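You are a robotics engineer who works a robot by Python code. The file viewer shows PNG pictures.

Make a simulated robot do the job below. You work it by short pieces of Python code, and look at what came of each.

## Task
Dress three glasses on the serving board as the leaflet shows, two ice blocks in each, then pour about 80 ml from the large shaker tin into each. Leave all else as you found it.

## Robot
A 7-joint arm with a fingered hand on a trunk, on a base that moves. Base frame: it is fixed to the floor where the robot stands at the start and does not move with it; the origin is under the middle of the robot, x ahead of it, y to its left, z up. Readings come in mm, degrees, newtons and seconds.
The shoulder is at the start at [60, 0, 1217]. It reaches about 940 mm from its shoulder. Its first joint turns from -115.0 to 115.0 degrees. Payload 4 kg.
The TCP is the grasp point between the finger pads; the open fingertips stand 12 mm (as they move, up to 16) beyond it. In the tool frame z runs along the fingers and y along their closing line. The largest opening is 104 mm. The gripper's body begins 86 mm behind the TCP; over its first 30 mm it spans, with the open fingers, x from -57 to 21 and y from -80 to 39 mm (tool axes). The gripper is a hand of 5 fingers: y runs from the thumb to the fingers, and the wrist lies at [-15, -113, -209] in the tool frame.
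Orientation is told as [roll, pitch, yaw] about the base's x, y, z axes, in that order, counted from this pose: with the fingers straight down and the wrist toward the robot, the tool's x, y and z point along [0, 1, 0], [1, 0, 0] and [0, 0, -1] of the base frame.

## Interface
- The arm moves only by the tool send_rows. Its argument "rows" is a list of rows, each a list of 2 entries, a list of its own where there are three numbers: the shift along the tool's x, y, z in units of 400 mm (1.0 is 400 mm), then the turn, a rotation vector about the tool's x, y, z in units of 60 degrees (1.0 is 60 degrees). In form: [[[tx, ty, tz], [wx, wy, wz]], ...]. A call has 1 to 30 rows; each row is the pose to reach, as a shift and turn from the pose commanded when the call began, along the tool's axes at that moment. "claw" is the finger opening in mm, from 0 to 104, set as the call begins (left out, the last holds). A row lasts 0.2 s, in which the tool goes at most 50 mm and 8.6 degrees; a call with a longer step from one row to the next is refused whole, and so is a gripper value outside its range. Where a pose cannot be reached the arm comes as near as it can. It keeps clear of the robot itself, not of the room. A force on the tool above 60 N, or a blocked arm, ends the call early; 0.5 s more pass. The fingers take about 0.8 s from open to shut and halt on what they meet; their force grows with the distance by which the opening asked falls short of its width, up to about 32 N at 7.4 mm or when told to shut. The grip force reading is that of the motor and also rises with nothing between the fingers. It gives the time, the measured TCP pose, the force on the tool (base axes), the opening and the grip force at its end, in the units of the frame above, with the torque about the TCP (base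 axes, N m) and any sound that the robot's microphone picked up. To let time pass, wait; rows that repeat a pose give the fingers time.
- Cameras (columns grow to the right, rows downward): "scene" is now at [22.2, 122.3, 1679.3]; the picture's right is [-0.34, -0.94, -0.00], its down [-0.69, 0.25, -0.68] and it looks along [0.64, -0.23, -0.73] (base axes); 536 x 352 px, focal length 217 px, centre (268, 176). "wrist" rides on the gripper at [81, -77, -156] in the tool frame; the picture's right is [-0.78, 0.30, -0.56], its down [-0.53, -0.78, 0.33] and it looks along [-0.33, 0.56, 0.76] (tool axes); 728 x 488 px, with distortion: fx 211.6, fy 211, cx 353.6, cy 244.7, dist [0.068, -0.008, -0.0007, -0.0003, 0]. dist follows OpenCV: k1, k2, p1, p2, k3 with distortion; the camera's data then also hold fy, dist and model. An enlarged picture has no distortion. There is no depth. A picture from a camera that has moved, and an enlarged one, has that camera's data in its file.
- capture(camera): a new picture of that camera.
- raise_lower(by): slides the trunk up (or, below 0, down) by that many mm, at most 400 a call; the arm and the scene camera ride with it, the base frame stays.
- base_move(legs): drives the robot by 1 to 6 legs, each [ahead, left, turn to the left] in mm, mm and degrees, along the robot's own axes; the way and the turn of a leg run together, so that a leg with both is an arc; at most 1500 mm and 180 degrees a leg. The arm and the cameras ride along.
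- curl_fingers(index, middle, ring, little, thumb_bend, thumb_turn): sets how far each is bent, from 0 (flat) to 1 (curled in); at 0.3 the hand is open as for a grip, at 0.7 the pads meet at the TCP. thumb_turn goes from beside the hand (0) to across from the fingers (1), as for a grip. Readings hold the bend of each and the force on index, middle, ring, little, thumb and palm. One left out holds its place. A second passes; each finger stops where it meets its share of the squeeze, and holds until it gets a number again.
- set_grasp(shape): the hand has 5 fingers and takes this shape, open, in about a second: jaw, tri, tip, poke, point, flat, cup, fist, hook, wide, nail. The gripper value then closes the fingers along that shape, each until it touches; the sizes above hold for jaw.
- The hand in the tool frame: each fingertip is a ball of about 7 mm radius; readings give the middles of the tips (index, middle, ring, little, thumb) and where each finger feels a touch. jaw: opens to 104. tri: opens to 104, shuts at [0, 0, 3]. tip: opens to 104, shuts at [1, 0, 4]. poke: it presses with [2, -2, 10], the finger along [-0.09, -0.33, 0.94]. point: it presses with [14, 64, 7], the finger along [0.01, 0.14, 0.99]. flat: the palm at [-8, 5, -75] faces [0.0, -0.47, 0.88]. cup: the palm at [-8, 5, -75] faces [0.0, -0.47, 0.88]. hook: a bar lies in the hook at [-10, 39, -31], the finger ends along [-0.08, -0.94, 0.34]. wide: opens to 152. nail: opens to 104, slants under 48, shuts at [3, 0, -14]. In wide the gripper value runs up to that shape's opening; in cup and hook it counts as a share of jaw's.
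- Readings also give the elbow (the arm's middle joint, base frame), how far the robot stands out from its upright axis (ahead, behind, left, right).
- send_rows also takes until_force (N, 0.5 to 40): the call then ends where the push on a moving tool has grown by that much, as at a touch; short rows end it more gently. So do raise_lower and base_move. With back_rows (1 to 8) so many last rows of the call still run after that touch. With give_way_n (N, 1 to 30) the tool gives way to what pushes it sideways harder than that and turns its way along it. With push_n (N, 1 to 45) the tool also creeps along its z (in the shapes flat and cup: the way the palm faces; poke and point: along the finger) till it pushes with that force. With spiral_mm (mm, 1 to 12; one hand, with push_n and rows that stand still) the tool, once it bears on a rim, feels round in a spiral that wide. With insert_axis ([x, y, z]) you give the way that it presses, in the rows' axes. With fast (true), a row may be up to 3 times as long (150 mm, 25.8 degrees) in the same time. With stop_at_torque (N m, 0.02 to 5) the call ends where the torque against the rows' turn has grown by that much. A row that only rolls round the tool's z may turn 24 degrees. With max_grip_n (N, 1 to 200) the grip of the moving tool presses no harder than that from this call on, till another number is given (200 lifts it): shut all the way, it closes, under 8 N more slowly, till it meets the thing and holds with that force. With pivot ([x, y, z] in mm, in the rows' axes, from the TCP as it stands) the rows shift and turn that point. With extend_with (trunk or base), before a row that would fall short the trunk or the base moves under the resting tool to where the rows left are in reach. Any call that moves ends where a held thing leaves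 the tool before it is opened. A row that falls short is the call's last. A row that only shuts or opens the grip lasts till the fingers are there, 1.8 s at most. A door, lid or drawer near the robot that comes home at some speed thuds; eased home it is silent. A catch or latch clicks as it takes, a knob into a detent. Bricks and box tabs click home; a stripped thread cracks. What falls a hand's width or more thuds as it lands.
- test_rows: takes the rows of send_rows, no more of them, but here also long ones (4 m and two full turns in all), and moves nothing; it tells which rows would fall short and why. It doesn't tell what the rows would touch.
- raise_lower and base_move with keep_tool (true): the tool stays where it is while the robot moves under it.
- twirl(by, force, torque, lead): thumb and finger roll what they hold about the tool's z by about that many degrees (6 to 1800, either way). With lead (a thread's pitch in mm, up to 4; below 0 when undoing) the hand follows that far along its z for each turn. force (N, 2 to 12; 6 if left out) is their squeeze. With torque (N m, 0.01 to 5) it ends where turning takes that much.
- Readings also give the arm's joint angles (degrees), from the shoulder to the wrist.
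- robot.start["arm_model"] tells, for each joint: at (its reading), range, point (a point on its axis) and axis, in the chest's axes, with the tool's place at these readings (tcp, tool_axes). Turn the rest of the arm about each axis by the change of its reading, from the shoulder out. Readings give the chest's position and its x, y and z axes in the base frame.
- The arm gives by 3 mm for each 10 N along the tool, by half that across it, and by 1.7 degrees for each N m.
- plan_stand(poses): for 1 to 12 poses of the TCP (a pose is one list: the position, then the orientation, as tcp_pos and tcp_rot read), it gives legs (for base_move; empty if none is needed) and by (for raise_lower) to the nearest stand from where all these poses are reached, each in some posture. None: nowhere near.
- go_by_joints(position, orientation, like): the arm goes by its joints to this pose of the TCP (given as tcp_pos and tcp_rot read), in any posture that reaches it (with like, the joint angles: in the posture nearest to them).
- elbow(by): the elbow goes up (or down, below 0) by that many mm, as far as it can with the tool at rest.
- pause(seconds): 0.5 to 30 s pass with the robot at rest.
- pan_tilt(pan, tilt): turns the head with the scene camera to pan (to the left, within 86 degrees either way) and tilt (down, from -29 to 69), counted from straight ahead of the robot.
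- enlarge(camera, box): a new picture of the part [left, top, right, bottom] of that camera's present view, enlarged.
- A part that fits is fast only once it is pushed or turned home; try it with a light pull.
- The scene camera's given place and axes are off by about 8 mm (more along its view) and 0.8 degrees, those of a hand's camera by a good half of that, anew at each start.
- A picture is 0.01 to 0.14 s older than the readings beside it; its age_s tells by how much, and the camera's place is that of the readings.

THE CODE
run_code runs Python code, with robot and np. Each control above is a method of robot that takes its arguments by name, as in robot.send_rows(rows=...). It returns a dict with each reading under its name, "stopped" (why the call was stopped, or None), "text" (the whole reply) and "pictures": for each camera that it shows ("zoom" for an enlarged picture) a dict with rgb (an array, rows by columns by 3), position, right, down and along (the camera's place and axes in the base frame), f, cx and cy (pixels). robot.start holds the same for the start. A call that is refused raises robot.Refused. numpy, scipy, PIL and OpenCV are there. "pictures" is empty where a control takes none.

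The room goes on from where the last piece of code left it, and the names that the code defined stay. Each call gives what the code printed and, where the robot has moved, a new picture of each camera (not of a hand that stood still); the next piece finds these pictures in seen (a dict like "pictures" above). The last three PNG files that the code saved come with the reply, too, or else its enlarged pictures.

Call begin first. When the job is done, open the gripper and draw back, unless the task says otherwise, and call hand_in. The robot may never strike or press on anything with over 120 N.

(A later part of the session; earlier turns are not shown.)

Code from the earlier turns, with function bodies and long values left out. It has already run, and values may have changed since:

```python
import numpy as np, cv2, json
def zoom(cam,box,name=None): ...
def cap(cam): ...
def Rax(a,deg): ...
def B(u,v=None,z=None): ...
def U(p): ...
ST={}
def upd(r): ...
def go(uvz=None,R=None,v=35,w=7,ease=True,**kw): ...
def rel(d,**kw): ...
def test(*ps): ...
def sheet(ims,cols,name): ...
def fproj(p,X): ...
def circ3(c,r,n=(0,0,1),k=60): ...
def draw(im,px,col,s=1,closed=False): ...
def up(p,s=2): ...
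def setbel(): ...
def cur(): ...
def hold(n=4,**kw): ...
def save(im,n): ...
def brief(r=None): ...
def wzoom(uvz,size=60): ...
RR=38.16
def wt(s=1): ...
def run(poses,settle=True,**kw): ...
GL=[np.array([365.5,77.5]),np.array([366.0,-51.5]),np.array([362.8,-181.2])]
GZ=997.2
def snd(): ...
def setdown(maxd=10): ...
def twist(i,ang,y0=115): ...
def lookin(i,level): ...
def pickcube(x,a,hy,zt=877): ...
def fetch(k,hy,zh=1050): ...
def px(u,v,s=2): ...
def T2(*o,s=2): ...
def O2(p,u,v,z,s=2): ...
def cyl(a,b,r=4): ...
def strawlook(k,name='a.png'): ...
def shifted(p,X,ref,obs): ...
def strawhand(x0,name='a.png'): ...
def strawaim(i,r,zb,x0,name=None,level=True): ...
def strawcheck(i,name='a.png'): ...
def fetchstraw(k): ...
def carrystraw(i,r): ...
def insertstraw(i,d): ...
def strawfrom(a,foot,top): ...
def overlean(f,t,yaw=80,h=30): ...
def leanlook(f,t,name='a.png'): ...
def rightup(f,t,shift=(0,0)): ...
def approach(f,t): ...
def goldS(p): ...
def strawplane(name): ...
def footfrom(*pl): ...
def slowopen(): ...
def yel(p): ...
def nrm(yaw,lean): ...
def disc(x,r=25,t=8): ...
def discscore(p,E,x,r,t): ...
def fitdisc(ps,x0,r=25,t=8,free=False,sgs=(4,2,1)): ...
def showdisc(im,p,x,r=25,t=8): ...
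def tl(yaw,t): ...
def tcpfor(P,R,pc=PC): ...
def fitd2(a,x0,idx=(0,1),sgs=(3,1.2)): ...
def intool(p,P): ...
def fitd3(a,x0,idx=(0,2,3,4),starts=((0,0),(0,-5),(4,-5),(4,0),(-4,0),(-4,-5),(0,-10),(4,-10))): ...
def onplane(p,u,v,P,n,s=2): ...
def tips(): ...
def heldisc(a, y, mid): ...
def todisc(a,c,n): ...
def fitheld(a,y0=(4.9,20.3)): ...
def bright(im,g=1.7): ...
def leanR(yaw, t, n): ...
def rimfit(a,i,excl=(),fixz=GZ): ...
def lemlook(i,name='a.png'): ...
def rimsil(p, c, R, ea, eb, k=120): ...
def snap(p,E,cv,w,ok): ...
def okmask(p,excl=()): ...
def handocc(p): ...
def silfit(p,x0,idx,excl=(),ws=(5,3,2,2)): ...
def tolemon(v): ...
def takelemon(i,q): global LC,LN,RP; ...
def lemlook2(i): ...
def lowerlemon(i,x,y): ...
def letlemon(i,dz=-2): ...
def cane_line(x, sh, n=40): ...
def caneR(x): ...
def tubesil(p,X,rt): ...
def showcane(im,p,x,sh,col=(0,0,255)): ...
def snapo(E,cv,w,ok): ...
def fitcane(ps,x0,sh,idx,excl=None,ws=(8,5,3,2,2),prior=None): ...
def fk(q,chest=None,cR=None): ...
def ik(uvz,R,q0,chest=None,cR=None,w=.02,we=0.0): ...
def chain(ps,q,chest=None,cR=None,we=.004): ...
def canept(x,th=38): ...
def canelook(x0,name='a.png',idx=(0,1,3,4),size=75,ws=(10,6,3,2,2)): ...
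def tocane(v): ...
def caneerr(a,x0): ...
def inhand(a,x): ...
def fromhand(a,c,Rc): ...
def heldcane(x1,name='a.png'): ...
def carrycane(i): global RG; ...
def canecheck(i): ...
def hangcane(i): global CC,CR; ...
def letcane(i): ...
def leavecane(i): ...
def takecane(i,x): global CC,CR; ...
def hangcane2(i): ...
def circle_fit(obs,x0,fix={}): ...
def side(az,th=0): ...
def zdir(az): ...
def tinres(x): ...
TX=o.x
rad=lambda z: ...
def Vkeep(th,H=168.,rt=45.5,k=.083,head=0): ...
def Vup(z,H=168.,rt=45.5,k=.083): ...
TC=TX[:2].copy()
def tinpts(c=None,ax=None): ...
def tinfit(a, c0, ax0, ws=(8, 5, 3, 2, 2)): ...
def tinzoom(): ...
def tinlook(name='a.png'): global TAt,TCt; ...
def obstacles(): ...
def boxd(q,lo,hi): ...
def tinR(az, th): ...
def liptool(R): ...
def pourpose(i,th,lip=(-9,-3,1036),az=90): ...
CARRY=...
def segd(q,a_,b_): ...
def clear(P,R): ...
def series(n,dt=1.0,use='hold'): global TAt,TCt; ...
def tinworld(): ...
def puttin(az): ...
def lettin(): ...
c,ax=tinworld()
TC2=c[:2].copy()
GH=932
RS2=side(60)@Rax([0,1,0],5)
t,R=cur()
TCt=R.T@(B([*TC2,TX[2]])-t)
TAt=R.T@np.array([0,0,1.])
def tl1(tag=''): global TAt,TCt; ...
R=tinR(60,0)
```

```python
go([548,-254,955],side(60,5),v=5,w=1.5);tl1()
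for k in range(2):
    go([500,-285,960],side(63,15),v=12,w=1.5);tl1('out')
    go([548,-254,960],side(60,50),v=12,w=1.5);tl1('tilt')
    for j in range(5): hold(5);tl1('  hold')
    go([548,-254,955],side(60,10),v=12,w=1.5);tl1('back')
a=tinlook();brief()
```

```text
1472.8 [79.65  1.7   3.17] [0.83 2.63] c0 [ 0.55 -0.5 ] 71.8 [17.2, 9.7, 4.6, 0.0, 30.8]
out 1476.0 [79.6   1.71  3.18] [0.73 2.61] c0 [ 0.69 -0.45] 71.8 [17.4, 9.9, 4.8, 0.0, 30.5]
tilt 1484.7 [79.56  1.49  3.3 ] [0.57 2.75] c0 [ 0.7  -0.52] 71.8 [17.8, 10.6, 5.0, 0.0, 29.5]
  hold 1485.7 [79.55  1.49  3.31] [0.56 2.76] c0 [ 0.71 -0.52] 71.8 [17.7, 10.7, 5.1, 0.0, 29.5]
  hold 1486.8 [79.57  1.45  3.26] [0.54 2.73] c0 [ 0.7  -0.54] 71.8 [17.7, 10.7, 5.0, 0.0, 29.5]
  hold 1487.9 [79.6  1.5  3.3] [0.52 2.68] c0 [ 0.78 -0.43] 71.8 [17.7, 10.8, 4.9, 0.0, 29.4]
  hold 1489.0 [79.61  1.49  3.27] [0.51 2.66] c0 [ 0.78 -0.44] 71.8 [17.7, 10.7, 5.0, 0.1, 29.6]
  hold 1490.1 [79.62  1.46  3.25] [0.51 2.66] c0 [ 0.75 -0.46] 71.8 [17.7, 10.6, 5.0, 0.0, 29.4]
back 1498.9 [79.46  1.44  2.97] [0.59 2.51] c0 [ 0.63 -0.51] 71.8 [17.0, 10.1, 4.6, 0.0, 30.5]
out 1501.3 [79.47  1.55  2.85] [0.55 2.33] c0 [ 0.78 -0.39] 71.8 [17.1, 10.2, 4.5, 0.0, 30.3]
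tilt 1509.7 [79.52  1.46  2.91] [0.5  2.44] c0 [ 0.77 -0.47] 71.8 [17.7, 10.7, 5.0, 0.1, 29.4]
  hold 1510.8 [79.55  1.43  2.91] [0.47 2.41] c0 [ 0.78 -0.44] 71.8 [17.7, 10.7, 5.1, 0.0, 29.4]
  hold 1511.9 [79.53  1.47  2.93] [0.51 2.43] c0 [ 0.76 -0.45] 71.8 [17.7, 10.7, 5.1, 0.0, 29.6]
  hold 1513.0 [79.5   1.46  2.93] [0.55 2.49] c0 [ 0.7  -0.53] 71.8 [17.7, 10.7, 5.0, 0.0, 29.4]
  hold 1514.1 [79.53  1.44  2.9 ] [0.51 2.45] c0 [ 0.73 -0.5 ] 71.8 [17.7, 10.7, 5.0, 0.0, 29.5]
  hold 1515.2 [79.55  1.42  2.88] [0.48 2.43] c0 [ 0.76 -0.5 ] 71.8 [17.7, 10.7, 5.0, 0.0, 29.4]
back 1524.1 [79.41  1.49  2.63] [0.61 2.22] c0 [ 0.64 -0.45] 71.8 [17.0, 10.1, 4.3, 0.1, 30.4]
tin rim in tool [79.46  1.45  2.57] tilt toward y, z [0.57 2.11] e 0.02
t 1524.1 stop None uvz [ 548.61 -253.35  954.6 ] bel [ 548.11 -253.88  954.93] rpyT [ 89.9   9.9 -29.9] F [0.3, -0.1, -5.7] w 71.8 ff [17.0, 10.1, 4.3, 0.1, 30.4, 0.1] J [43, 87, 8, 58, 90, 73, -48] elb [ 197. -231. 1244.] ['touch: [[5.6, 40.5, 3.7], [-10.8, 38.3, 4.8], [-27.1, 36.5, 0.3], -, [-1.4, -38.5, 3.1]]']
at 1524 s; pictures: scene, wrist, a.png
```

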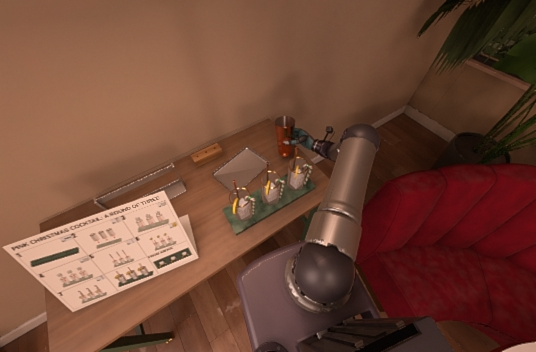

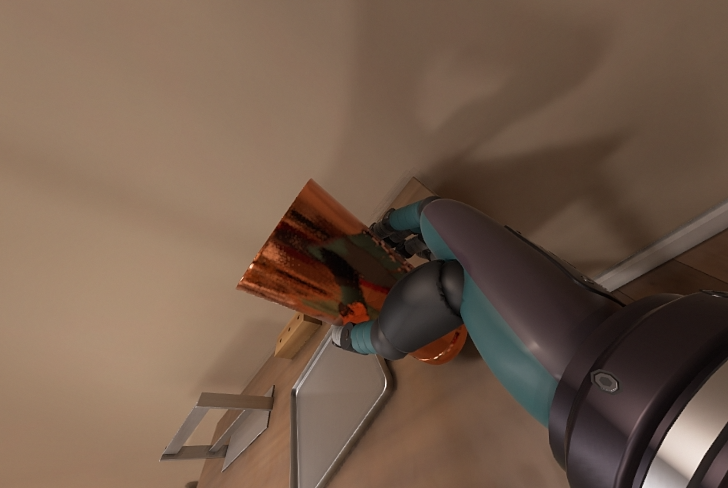

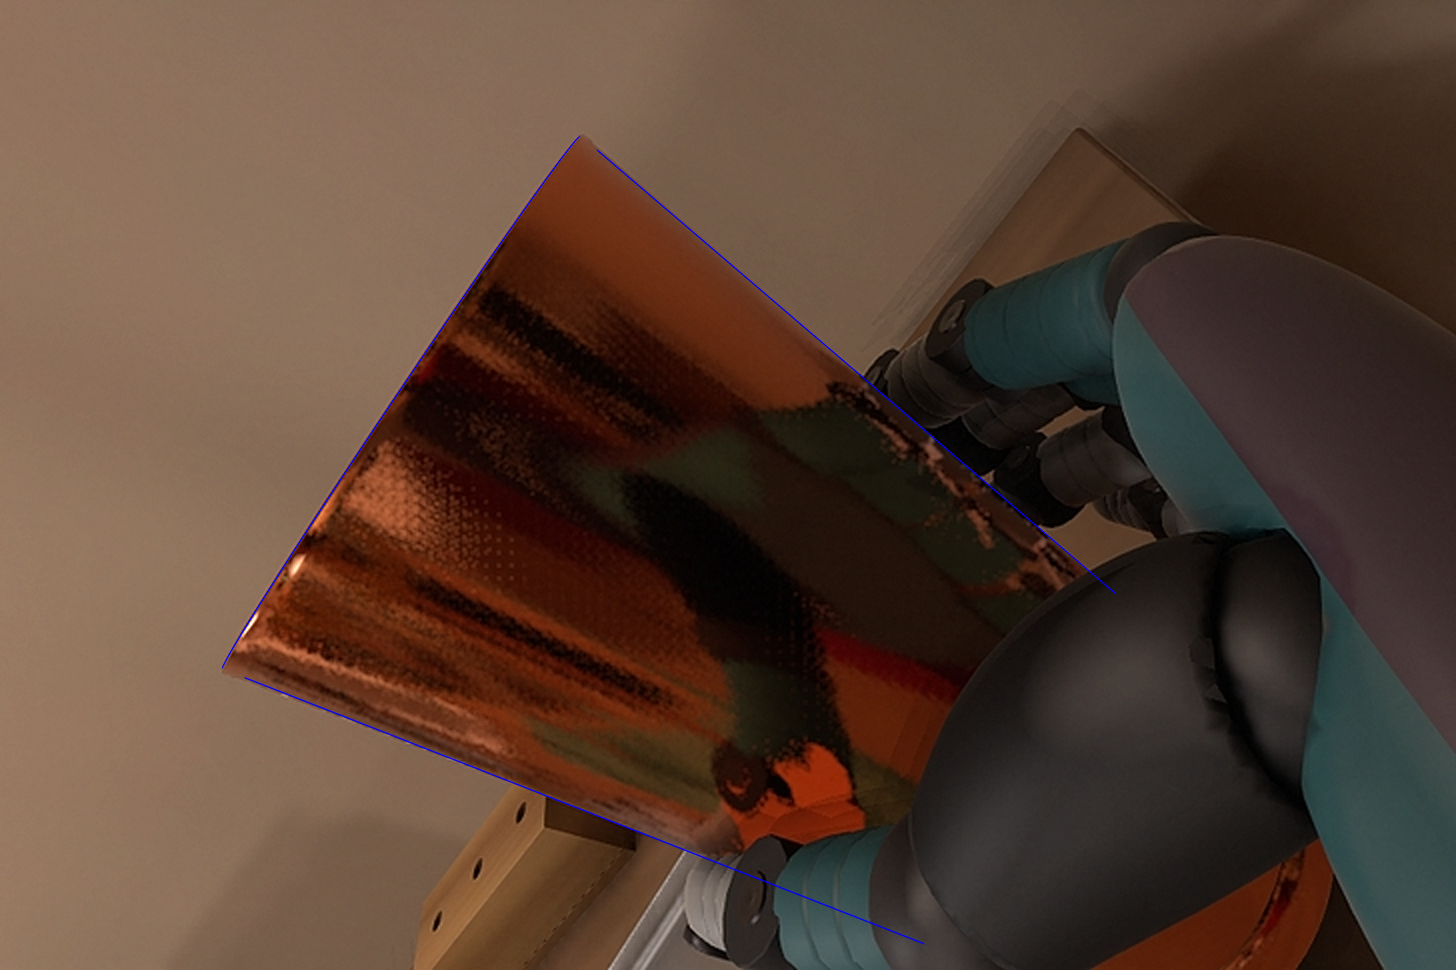

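```python
go([548,-254,1030],side(60,15),v=12,w=1.5)
for P,R in CARRY[1:5]: go(P,R,v=12,w=1.5)
tl1();brief()
r=upd(robot.raise_lower(by=150,keep_tool=True));print(r['stopped']);upd(robot.pause(seconds=.5));setbel();brief();tl1();print(U(ST['chest position']))
seq=[]
for i in (2,1,0):
    for th,lip in ((50,(-55,-3,1060)),(56,(-9,-3,1046)),(64,(-9,-3,1036)),(69,(-9,-3,1033)),(80,(-9,-3,1029)),(50,(-55,-3,1060))):
        P,R=pourpose(i,th,lip);seq.append((P,R))
        if i==1: print(th,clear(P,R))
print(test(*seq));q=chain(seq[1::6]+seq[4::6],ST['joint angles'])
```

```text
1541.9 [79.29  1.4   1.56] [0.64 1.61] c0 [ 0.51 -0.67] 71.7 [17.5, 10.5, 4.8, 0.0, 29.8]
t 1541.9 stop None uvz [ 224.54 -268.81 1040.4 ] bel [ 224.91 -269.77 1040.08] rpyT [89.6 35.  -8.4] F [0.0, -0.3, -5.8] w 71.7 ff [17.5, 10.5, 4.8, 0.0, 29.8, 0.1] J [58, 66, -14, 78, 55, 101, -39] elb [ 107. -242. 1370.] ['touch: [[4.7, 40.1, 3.1], [-11.0, 38.2, 3.6], [-27.1, 37.7, 0.1], -, [-1.9, -38.2, 3.5]]']
None
t 1545.2 stop None uvz [ 225.99 -268.76 1039.9 ] bel [ 225.99 -268.76 1039.9 ] rpyT [89.9 34.8 -8.2] F [-0.6, 0.1, -4.3] w 71.7 ff [17.4, 10.5, 4.9, 0.0, 29.8, 0.0] J [60, 88, -12, 62, 57, 96, -43] elb [ 110. -273. 1391.] ['touch: [[4.6, 39.7, 3.4], [-10.8, 37.9, 4.3], [-26.3, 37.3, -0.3], -, [-0.8, -37.7, 2.2]]']
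 1545.2 [79.4   1.35  1.36] [0.53 1.38] c0 [ 0.62 -0.56] 71.7 [17.4, 10.5, 4.9, 0.0, 29.8]
[ -48.92   72.9  1374.8 ]
50 (47.6, 'lemon1', 53.9, 'lemon2')
56 (15.6, 'lemon1', 12.8, 'lemon2')
64 (10.4, 'lemon1', 15.5, 'lemon2')
69 (9.3, 'lemon1', 17.7, 'lemon2')
80 (8.5, 'lemon1', 22.8, 'lemon2')
50 (47.6, 'lemon1', 53.9, 'lemon2')
every row is in reach
fingertips at the last pose, as now bent (base frame): [[223.0, 139.0, 1015.0], [211.0, 136.0, 1006.0], [199.0, 130.0, 996.0], [199.0, 110.0, 973.0], [164.0, 124.0, 1078.0]]
[261.0, -185.0, 1040.0] [47, 80, -13, 78, 51, 85, -30] err 0.0 elb [ 179. -240. 1437.] wr [ 180. -393. 1123.]
[265.0, -55.0, 1040.0] [42, 74, -6, 101, 56, 68, -39] err 0.0 elb [ 197. -220. 1469.] wr [ 184. -264. 1123.]
[264.0, 78.0, 1040.0] [37, 75, 3, 118, 72, 54, -54] err 0.0 elb [ 224. -203. 1463.] wr [ 183. -131. 1123.]
[266.0, -185.0, 1061.0] [38, 75, -18, 78, 44, 86, -7] err 0.0 elb [ 217. -207. 1465.] wr [ 226. -393. 1169.]
[270.0, -55.0, 1061.0] [32, 68, -11, 102, 49, 69, -11] err 0.0 elb [ 234. -174. 1507.] wr [ 230. -264. 1169.]
[270.0, 78.0, 1061.0] [26, 66, -1, 119, 62, 53, -19] err 0.0 elb [ 255. -144. 1518.] wr [ 229. -131. 1169.]
at 1545 s; pictures: scene, wrist, 1435_zoom.png, 1438_zoom.png
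```

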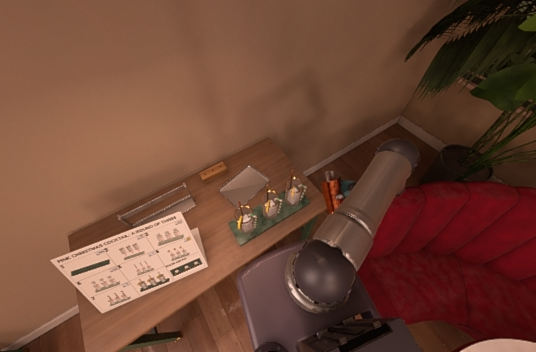

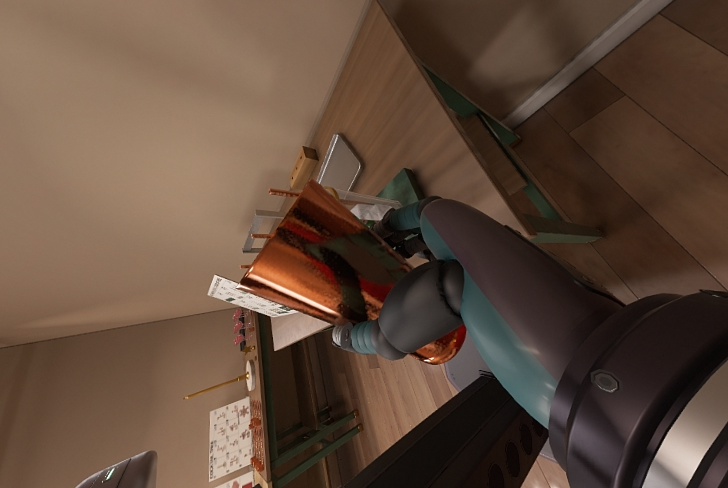

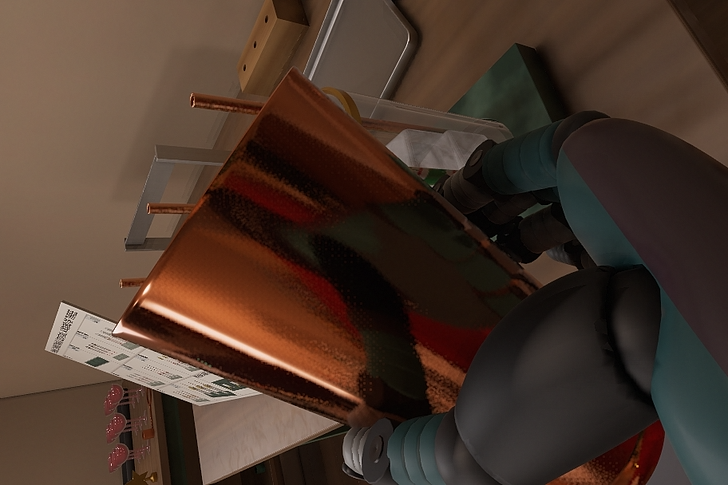

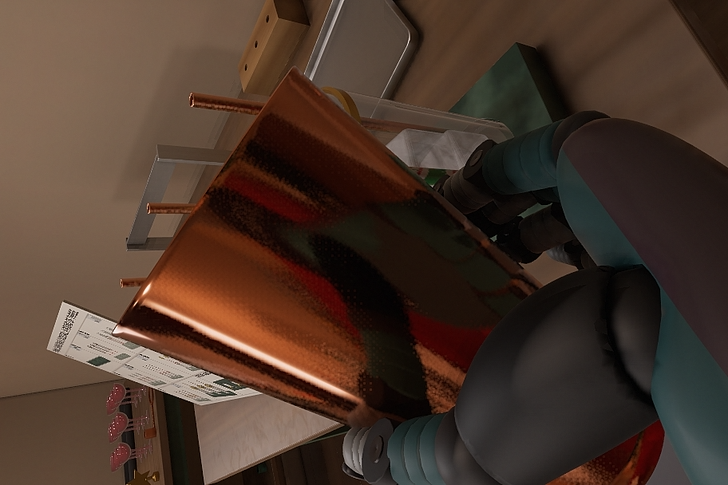

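```python
upd(robot.pan_tilt(pan=-25,tilt=58))
WAIT=(-55,-3,1060)
go(*pourpose(2,50,WAIT),v=10,w=1.5);tl1();brief()
WS=[-wt(30)[2],-wt(30)[2]];print('weight',WS)
r=go(*pourpose(2,56,(-9,-3,1046)),v=6,w=1,until_force=3);tl1();brief()
def tinstate():
    t,R=cur();ax=U(R@TAt);return np.degrees(np.arccos(ax[2])),U(t+R@liptool(R))
def pourview(i,name='a.png',size=125):
    a=wzoom([*(GL[i]+[0,0]),965],size);im=bright(up(a),1.4)
    draw(im,fproj(a,B(circ3([*GL[i],GZ],RR))),(0,255,0),2)
    t,R=a['tool'];L=U(t+R@liptool(R));draw(im,fproj(a,B([L,L-[0,0,35]])),(0,0,255),2)
    if name:save(im,name)
    return a
def sceneview(i,name='b.png',w=45):
    s=cap('scene');c=fproj(s,B([*(GL[i]+[0,-10]),965]))[0];z=zoom('scene',[int(c[0]-w),int(c[1]-w*.66),int(c[0]+w),int(c[1]+w*.66)])
    if name:save(up(z),name)
    return z
print(tinstate());E2=pourview(2);sceneview(2)
```

```text
1550.7 [79.65  1.51  1.26] [0.39 1.21] c0 [ 0.97 -0.42] 71.7 [17.6, 10.7, 5.1, 0.1, 29.3]
t 1550.7 stop None uvz [ 215.17 -185.26 1045.7 ] bel [ 215.52 -184.96 1045.26] rpyT [91.2 49.7 -0. ] F [-0.4, 0.3, -5.3] w 71.7 ff [17.6, 10.7, 5.1, 0.1, 29.3, 0.0] J [49, 80, -17, 80, 52, 88, -41] elb [ 162. -247. 1438.] ['touch: [[5.5, 39.3, 4.3], [-11.1, 37.8, 3.5], [-27.4, 37.3, -0.3], -, [-0.2, -37.8, 2.9]]']
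weight [np.float64(5.1), np.float64(5.13)]
 1614.3 [79.72  1.51  1.12] [0.46 1.13] c0 [ 0.88 -0.44] 71.7 [17.7, 10.7, 5.0, 0.0, 29.3]
t 1614.3 stop None uvz [ 260.41 -184.48 1040.3 ] bel [ 260.4  -184.67 1040.44] rpyT [91.3 55.7  0.1] F [-0.1, -0.3, -4.9] w 71.7 ff [17.7, 10.7, 5.0, 0.0, 29.3, 0.0] J [44, 80, -16, 77, 53, 87, -31] elb [ 190. -233. 1434.] ['touch: [[5.3, 40.2, 4.3], [-10.6, 39.3, 4.5], [-26.9, 36.7, -0.6], -, [-0.4, -37.8, 2.8]]']
(np.float64(56.10134774215778), array([ 352.82, -185.28, 1045.87]))
at 1614 s; pictures: scene, wrist, a.png, b.png
```

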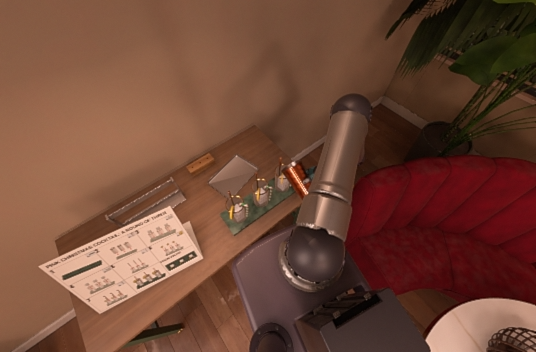

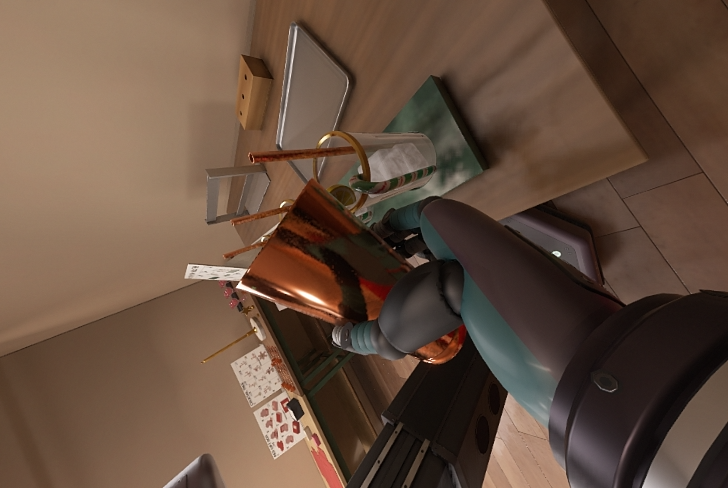

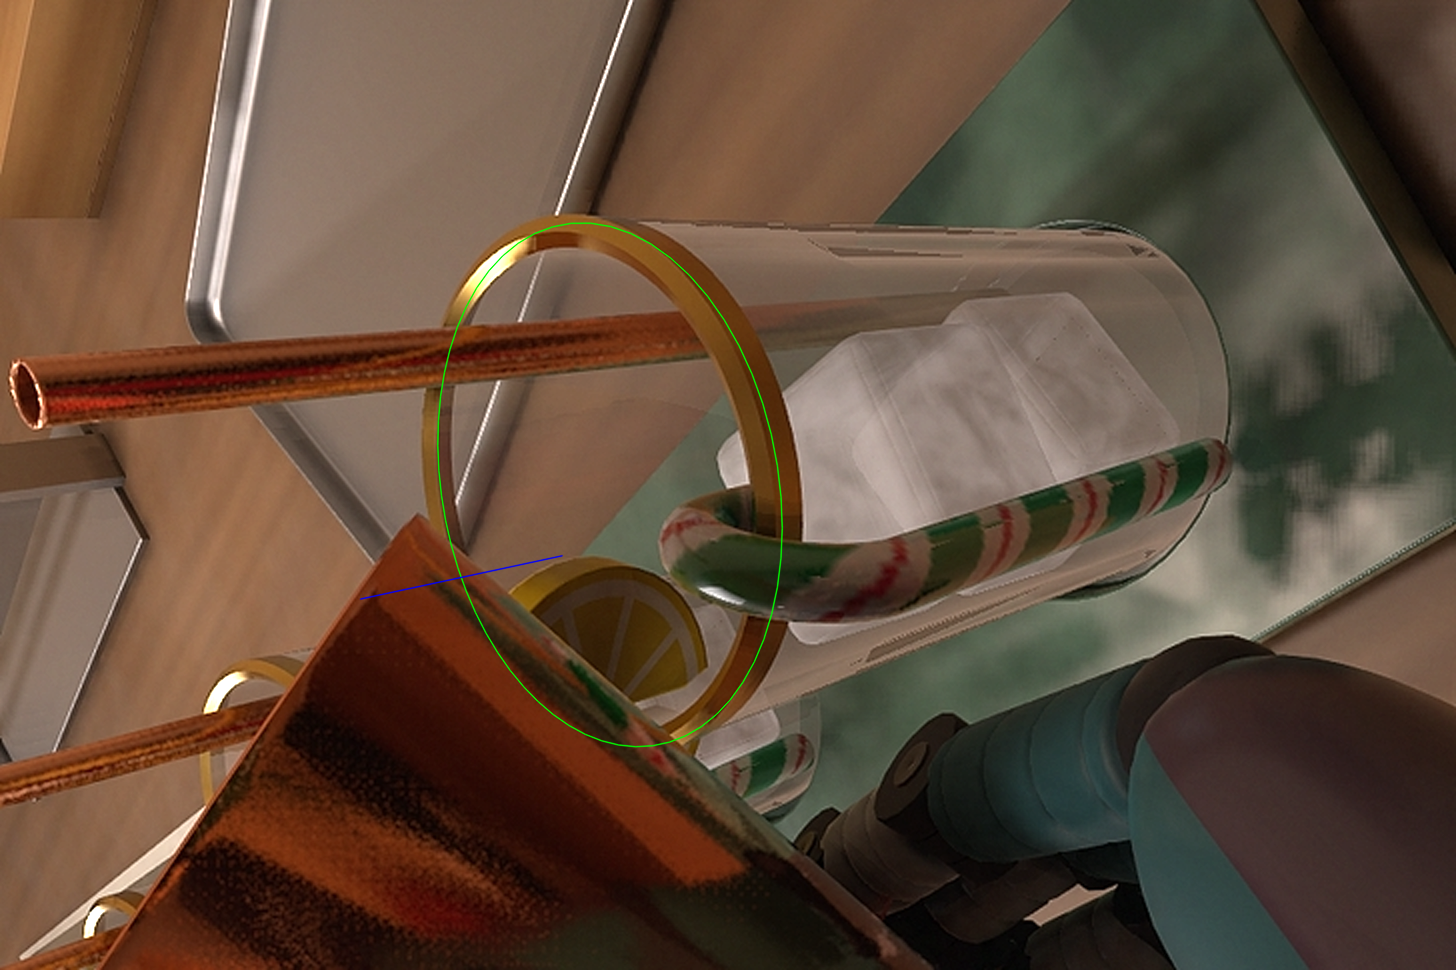

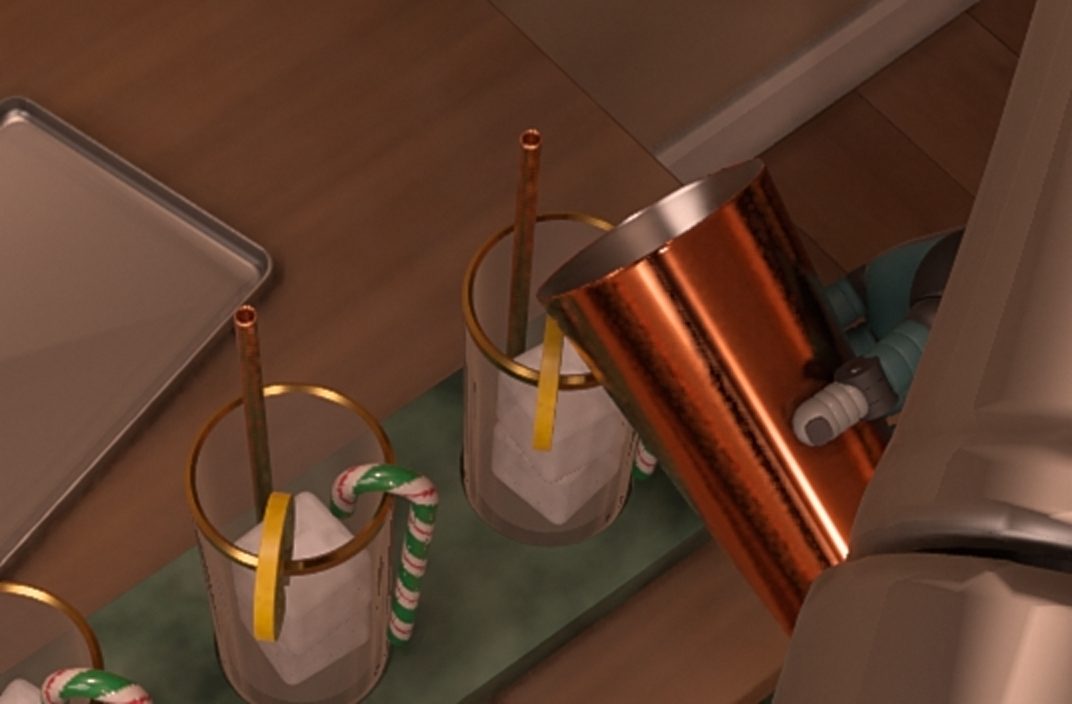

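```python
def lipz(th): return float(np.interp(th,[56,60,64,69,74,80],[1046,1039.5,1036,1033,1031,1029]))
LU,LV=-8,-3
def pp(i,th): return pourpose(i,th,(LU,LV,lipz(th)))
def tiltto(i,th,rate=.4,**kw):
    th0=tinstate()[0];n=max(1,int(np.ceil(abs(th-th0)/rate)))
    return run([(B(P),R) for P,R in (pp(i,th0+(th-th0)*k/n) for k in range(1,n+1))],settle=False,**kw)
def pinkness(a):
    im=a['rgb'].astype(int);return int(((im[...,0]-im[...,1]>35)&(im[...,2]>im[...,1]-4)).sum())
def shot(i,txt=''):
    a=wzoom([*GL[i],960],115);im=bright(a['rgb'],1.4)[:480,:720].copy();cv2.putText(im,txt,(10,30),0,.9,(255,255,0),2);return a,im
ims=[]
tiltto(2,60,.7);tl1()
for th in (61.5,62.5,63.5,64.5,65.5):
    tiltto(2,th,.35);hold(4);a,im=shot(2,'%.1f'%th);ims.append(im);print(th,tinstate(),pinkness(a),ST['t']);brief()
    if len(ims)>1 and pinkness(a)>pk0+400: break
    if len(ims)==1: pk0=pinkness(a)
hold(10);a,im=shot(2,'later');ims.append(im);print(pinkness(a))
sheet(ims,2,'a.png');sceneview(2)
```

```text
1615.8 [79.88  1.46  1.01] [0.36 1.07] c0 [ 0.95 -0.47] 71.7 [17.6, 10.7, 5.0, 0.0, 29.1]
61.5 (np.float64(61.43503573548411), array([ 353.76, -185.69, 1038.08])) 572 1618.6
t 1618.6 stop None uvz [ 261.35 -186.05 1040.9 ] bel [ 261.07 -185.15 1041.26] rpyT [91.2 60.9 -0. ] F [0.0, -0.3, -4.2] w 71.7 ff [17.7, 10.7, 4.9, 0.0, 29.0, 0.1] J [43, 80, -17, 78, 52, 86, -26] elb [ 199. -226. 1437.] ['touch: [[4.7, 40.9, 3.8], [-11.1, 38.6, 4.4], [-27.4, 37.1, -0.1], -, [-1.0, -38.1, 3.0]]']
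62.5 (np.float64(62.464867349351074), array([ 353.89, -185.02, 1037.67])) 529 1621.0
t 1621.0 stop None uvz [ 261.79 -184.31 1043.7 ] bel [ 261.26 -184.65 1042.51] rpyT [91.2 62.   0.4] F [-1.7, 0.6, -5.2] w 71.7 ff [17.8, 10.7, 5.0, 0.0, 29.0, 0.0] J [42, 79, -18, 78, 52, 86, -26] elb [ 201. -223. 1437.] ['touch: [[5.2, 39.7, 3.4], [-10.3, 38.9, 4.3], [-27.7, 37.7, 0.0], -, [-1.1, -38.4, 3.3]]']
63.5 (np.float64(63.49090352632093), array([ 353.91, -185.1 , 1036.48])) 537 1623.1
t 1623.1 stop None uvz [ 261.81 -184.21 1043.1 ] bel [ 261.38 -184.64 1042.98] rpyT [91.2 63.1  0.3] F [-0.8, 0.2, -4.9] w 71.7 ff [17.8, 10.8, 5.1, 0.0, 28.9, 0.0] J [42, 79, -18, 78, 52, 86, -25] elb [ 202. -222. 1440.] ['touch: [[5.2, 39.7, 4.1], [-11.3, 38.8, 4.0], [-26.0, 36.6, 0.3], -, [-0.6, -37.6, 3.5]]']
64.5 (np.float64(64.51517237358816), array([ 353.96, -185.26, 1035.4 ])) 504 1625.2
t 1625.2 stop None uvz [ 262.25 -185.35 1042.3 ] bel [ 261.57 -184.85 1043.55] rpyT [91.1 64.2  0.2] F [0.5, 0.7, -5.3] w 71.7 ff [17.8, 10.7, 5.0, 0.0, 28.9, 0.0] J [41, 79, -19, 78, 53, 87, -24] elb [ 210. -219. 1439.] ['touch: [[5.1, 39.9, 4.4], [-10.6, 38.9, 3.8], [-27.2, 36.7, 0.0], -, [-1.2, -37.8, 3.3]]']
65.5 (np.float64(65.49120729923423), array([ 353.48, -185.27, 1035.41])) 546 1627.2
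t 1627.2 stop None uvz [ 259.78 -184.94 1046.4 ] bel [ 261.24 -184.77 1045.13] rpyT [91.3 65.1  0.2] F [-1.2, 0.0, -5.4] w 71.7 ff [17.8, 10.7, 5.0, 0.1, 28.9, 0.0] J [40, 79, -20, 78, 52, 87, -23] elb [ 210. -216. 1444.] ['touch: [[5.6, 40.7, 3.6], [-11.8, 39.0, 4.5], [-27.3, 37.0, -0.5], -, [-0.7, -38.0, 2.8]]']
525
at 1630 s; pictures: scene, wrist, a.png, b.png
```

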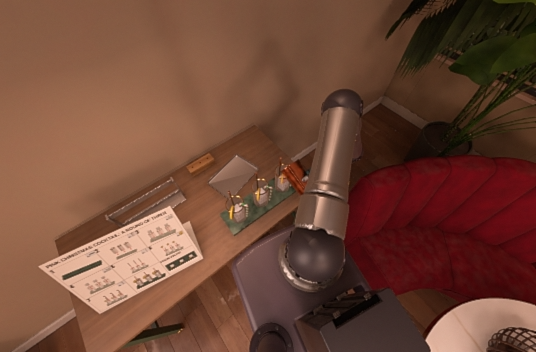

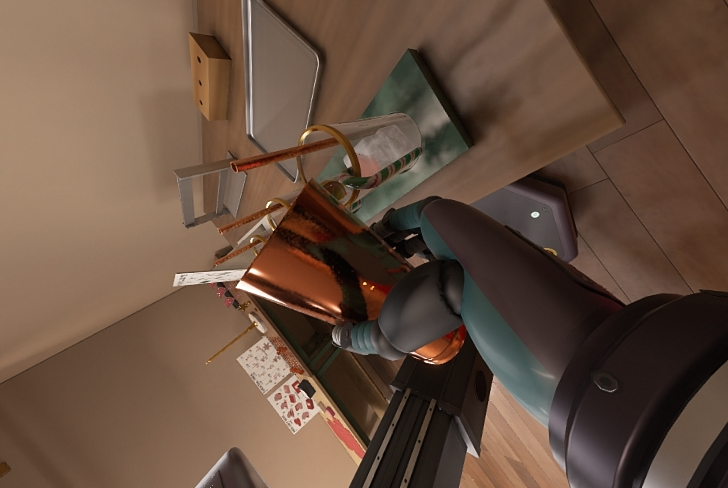

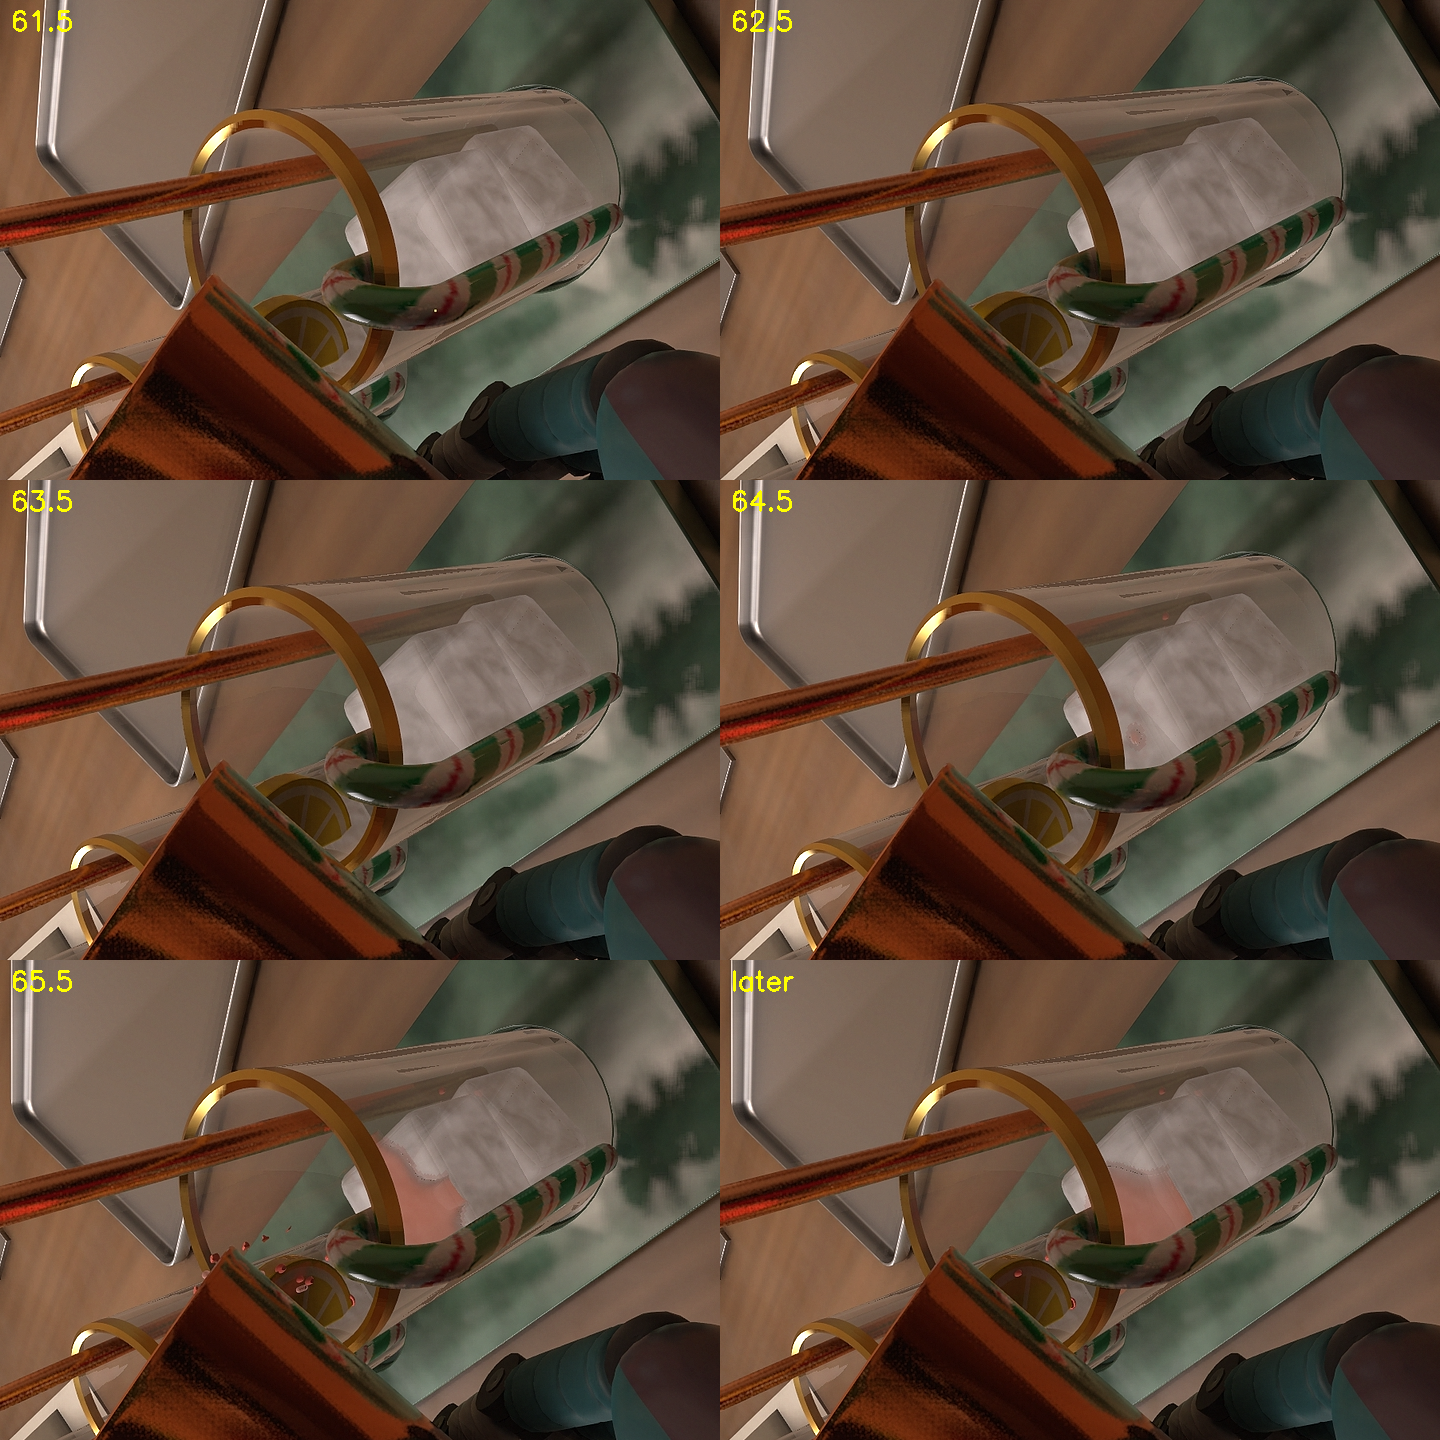

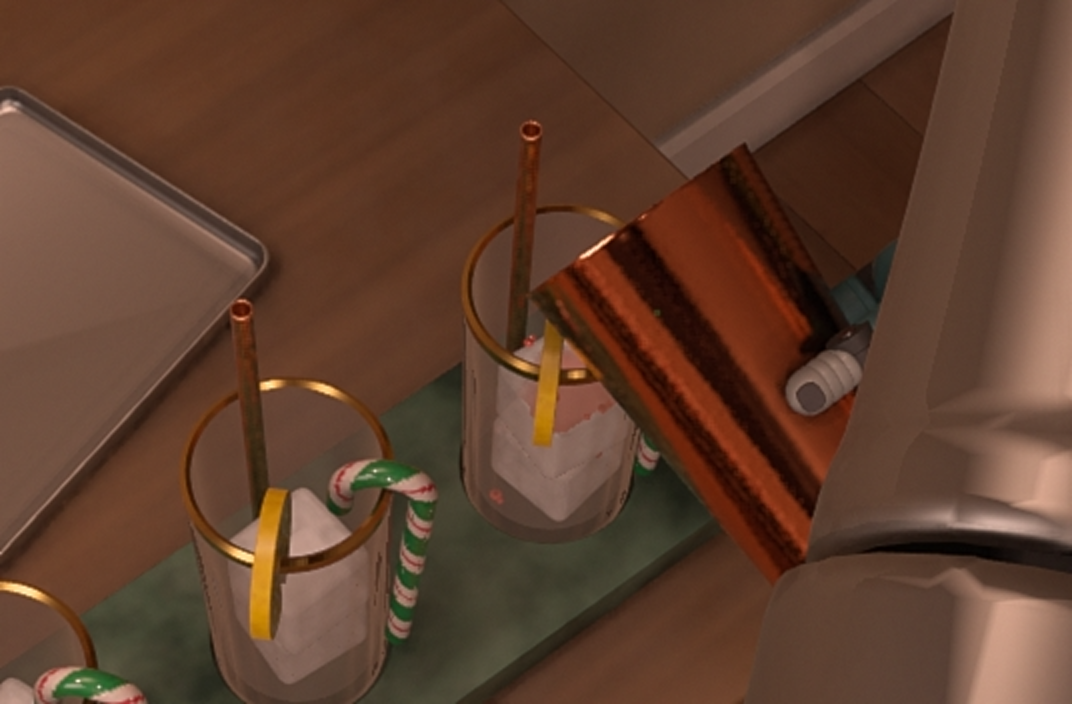

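```python
for i in (2,1):
  for az in (90,85,80):
    for lu,lv,dz in ((2,-3,0),(2,-4,2),(4,-4,2)):
        print(i,az,(lu,lv,dz),[clear(*pourpose(i,th,(lu,lv,lipz(th)+dz),az)) for th in (64,70,78)])
a=wzoom([*GL[2],950],75);save(bright(up(a),1.5),'a.png')
```

```text
2 90 (2, -3, 0) [(7.0, 'lemon2', 8.4, 'cane2'), (6.7, 'lemon2', 12.2, 'cane2'), (7.5, 'lemon2', 17.3, 'cane2')]
2 90 (2, -4, 2) [(9.1, 'lemon2', 9.2, 'cane2'), (8.9, 'lemon2', 13.1, 'cane2'), (9.7, 'lemon2', 18.4, 'cane2')]
2 90 (4, -4, 2) [(8.5, 'lemon2', 7.4, 'cane2'), (8.5, 'lemon2', 11.3, 'cane2'), (9.5, 'lemon2', 16.7, 'cane2')]
2 85 (2, -3, 0) [(5.1, 'lemon2', 10.9, 'cane2'), (5.2, 'lemon2', 14.7, 'cane2'), (6.2, 'lemon2', 19.6, 'cane2')]
2 85 (2, -4, 2) [(7.2, 'lemon2', 11.5, 'cane2'), (7.3, 'lemon2', 15.3, 'cane2'), (8.4, 'lemon2', 20.5, 'cane2')]
2 85 (4, -4, 2) [(6.5, 'lemon2', 9.6, 'cane2'), (6.8, 'lemon2', 13.5, 'cane2'), (8.1, 'lemon2', 18.7, 'cane2')]
2 80 (2, -3, 0) [(3.1, 'lemon2', 13.2, 'rim2'), (3.4, 'lemon2', 17.0, 'rim2'), (4.9, 'lemon2', 22.1, 'rim2')]
2 80 (2, -4, 2) [(5.1, 'lemon2', 13.8, 'rim2'), (5.6, 'lemon2', 17.7, 'rim2'), (7.1, 'lemon2', 23.1, 'rim2')]
2 80 (4, -4, 2) [(4.4, 'lemon2', 11.9, 'rim2'), (5.0, 'lemon2', 15.9, 'rim2'), (6.8, 'lemon2', 21.3, 'cane2')]
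1 90 (2, -3, 0) [(7.0, 'lemon1', 6.1, 'lemon2'), (6.7, 'lemon1', 9.1, 'lemon2'), (7.5, 'lemon1', 13.3, 'lemon2')]
1 90 (2, -4, 2) [(9.1, 'lemon1', 6.7, 'lemon2'), (8.9, 'lemon1', 9.7, 'lemon2'), (9.7, 'lemon1', 14.1, 'lemon2')]
1 90 (4, -4, 2) [(8.5, 'lemon1', 5.1, 'lemon2'), (8.5, 'lemon1', 8.1, 'lemon2'), (9.5, 'lemon1', 12.5, 'lemon2')]
1 85 (2, -3, 0) [(5.1, 'lemon1', 10.9, 'cane1'), (5.2, 'lemon1', 14.7, 'cane1'), (6.2, 'lemon1', 19.6, 'cane1')]
1 85 (2, -4, 2) [(7.2, 'lemon1', 11.5, 'cane1'), (7.3, 'lemon1', 15.3, 'cane1'), (8.4, 'lemon1', 20.5, 'cane1')]
1 85 (4, -4, 2) [(6.5, 'lemon1', 9.6, 'cane1'), (6.8, 'lemon1', 13.5, 'cane1'), (8.1, 'lemon1', 18.7, 'cane1')]
1 80 (2, -3, 0) [(3.1, 'lemon1', 13.2, 'rim1'), (3.4, 'lemon1', 17.0, 'rim1'), (4.9, 'lemon1', 22.1, 'rim1')]
1 80 (2, -4, 2) [(5.1, 'lemon1', 13.8, 'rim1'), (5.6, 'lemon1', 17.7, 'rim1'), (7.1, 'lemon1', 23.1, 'rim1')]
1 80 (4, -4, 2) [(4.4, 'lemon1', 11.9, 'rim1'), (5.0, 'lemon1', 15.9, 'rim1'), (6.8, 'lemon1', 21.3, 'cane1')]
at 1630 s; pictures: a.png
```

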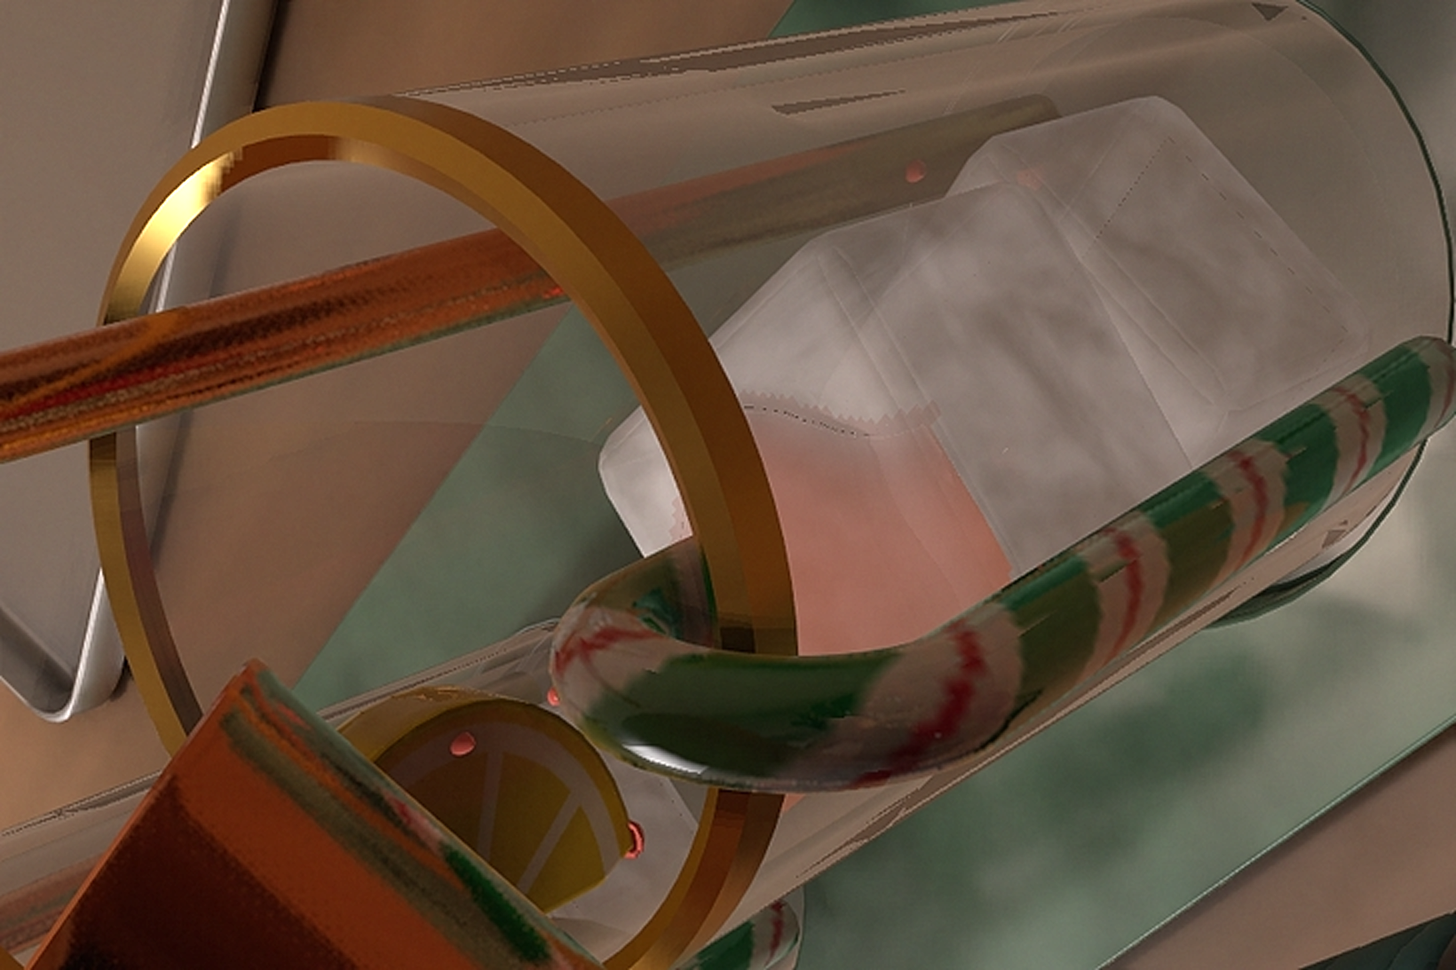

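```python
LU,LV,LDZ,PAZ=2,-4,2,88
def pp(i,th): return pourpose(i,th,(LU,LV,lipz(th)+LDZ),PAZ)
go(*pp(2,64),v=2,w=.4,until_force=3);tl1();print(tinstate())
ims=[]
for th in (65.5,66.5,67.5):
    tiltto(2,th,.3);a,im=shot(2,'%.1f'%th);ims.append(im);print(th,tinstate(),ST['t'])
for k in range(3):
    hold(7);a,im=shot(2,'later %.1f'%ST['t']);ims.append(im)
sheet(ims,2,'a.png');sceneview(2);brief()
```

```text
1632.2 [79.58  1.56  1.3 ] [0.53 1.44] c0 [ 0.82 -0.7 ] 71.7 [17.8, 10.7, 4.9, 0.0, 28.9]
(np.float64(64.23204823643603), array([ 363.34, -185.81, 1037.76]))
65.5 (np.float64(65.53087103443096), array([ 363.65, -186.4 , 1036.99])) 1634.5
66.5 (np.float64(66.53078541071928), array([ 363.96, -186.44, 1036.28])) 1636.3
67.5 (np.float64(67.46053042190665), array([ 363.63, -186.16, 1036.01])) 1637.8
t 1644.1 stop None uvz [ 271.34 -181.95 1049.1 ] bel [ 272.18 -182.24 1048.89] rpyT [91.5 66.9 -2. ] F [-0.2, 0.0, -5.6] w 71.7 ff [17.7, 10.6, 4.8, 0.0, 28.9, 0.1] J [40, 78, -19, 79, 54, 86, -20] elb [ 210. -215. 1451.] ['touch: [[5.1, 40.4, 4.3], [-11.3, 38.9, 3.7], [-27.1, 37.7, -0.4], -, [-1.3, -37.9, 3.4]]']
at 1646 s; pictures: scene, wrist, a.png, b.png
```

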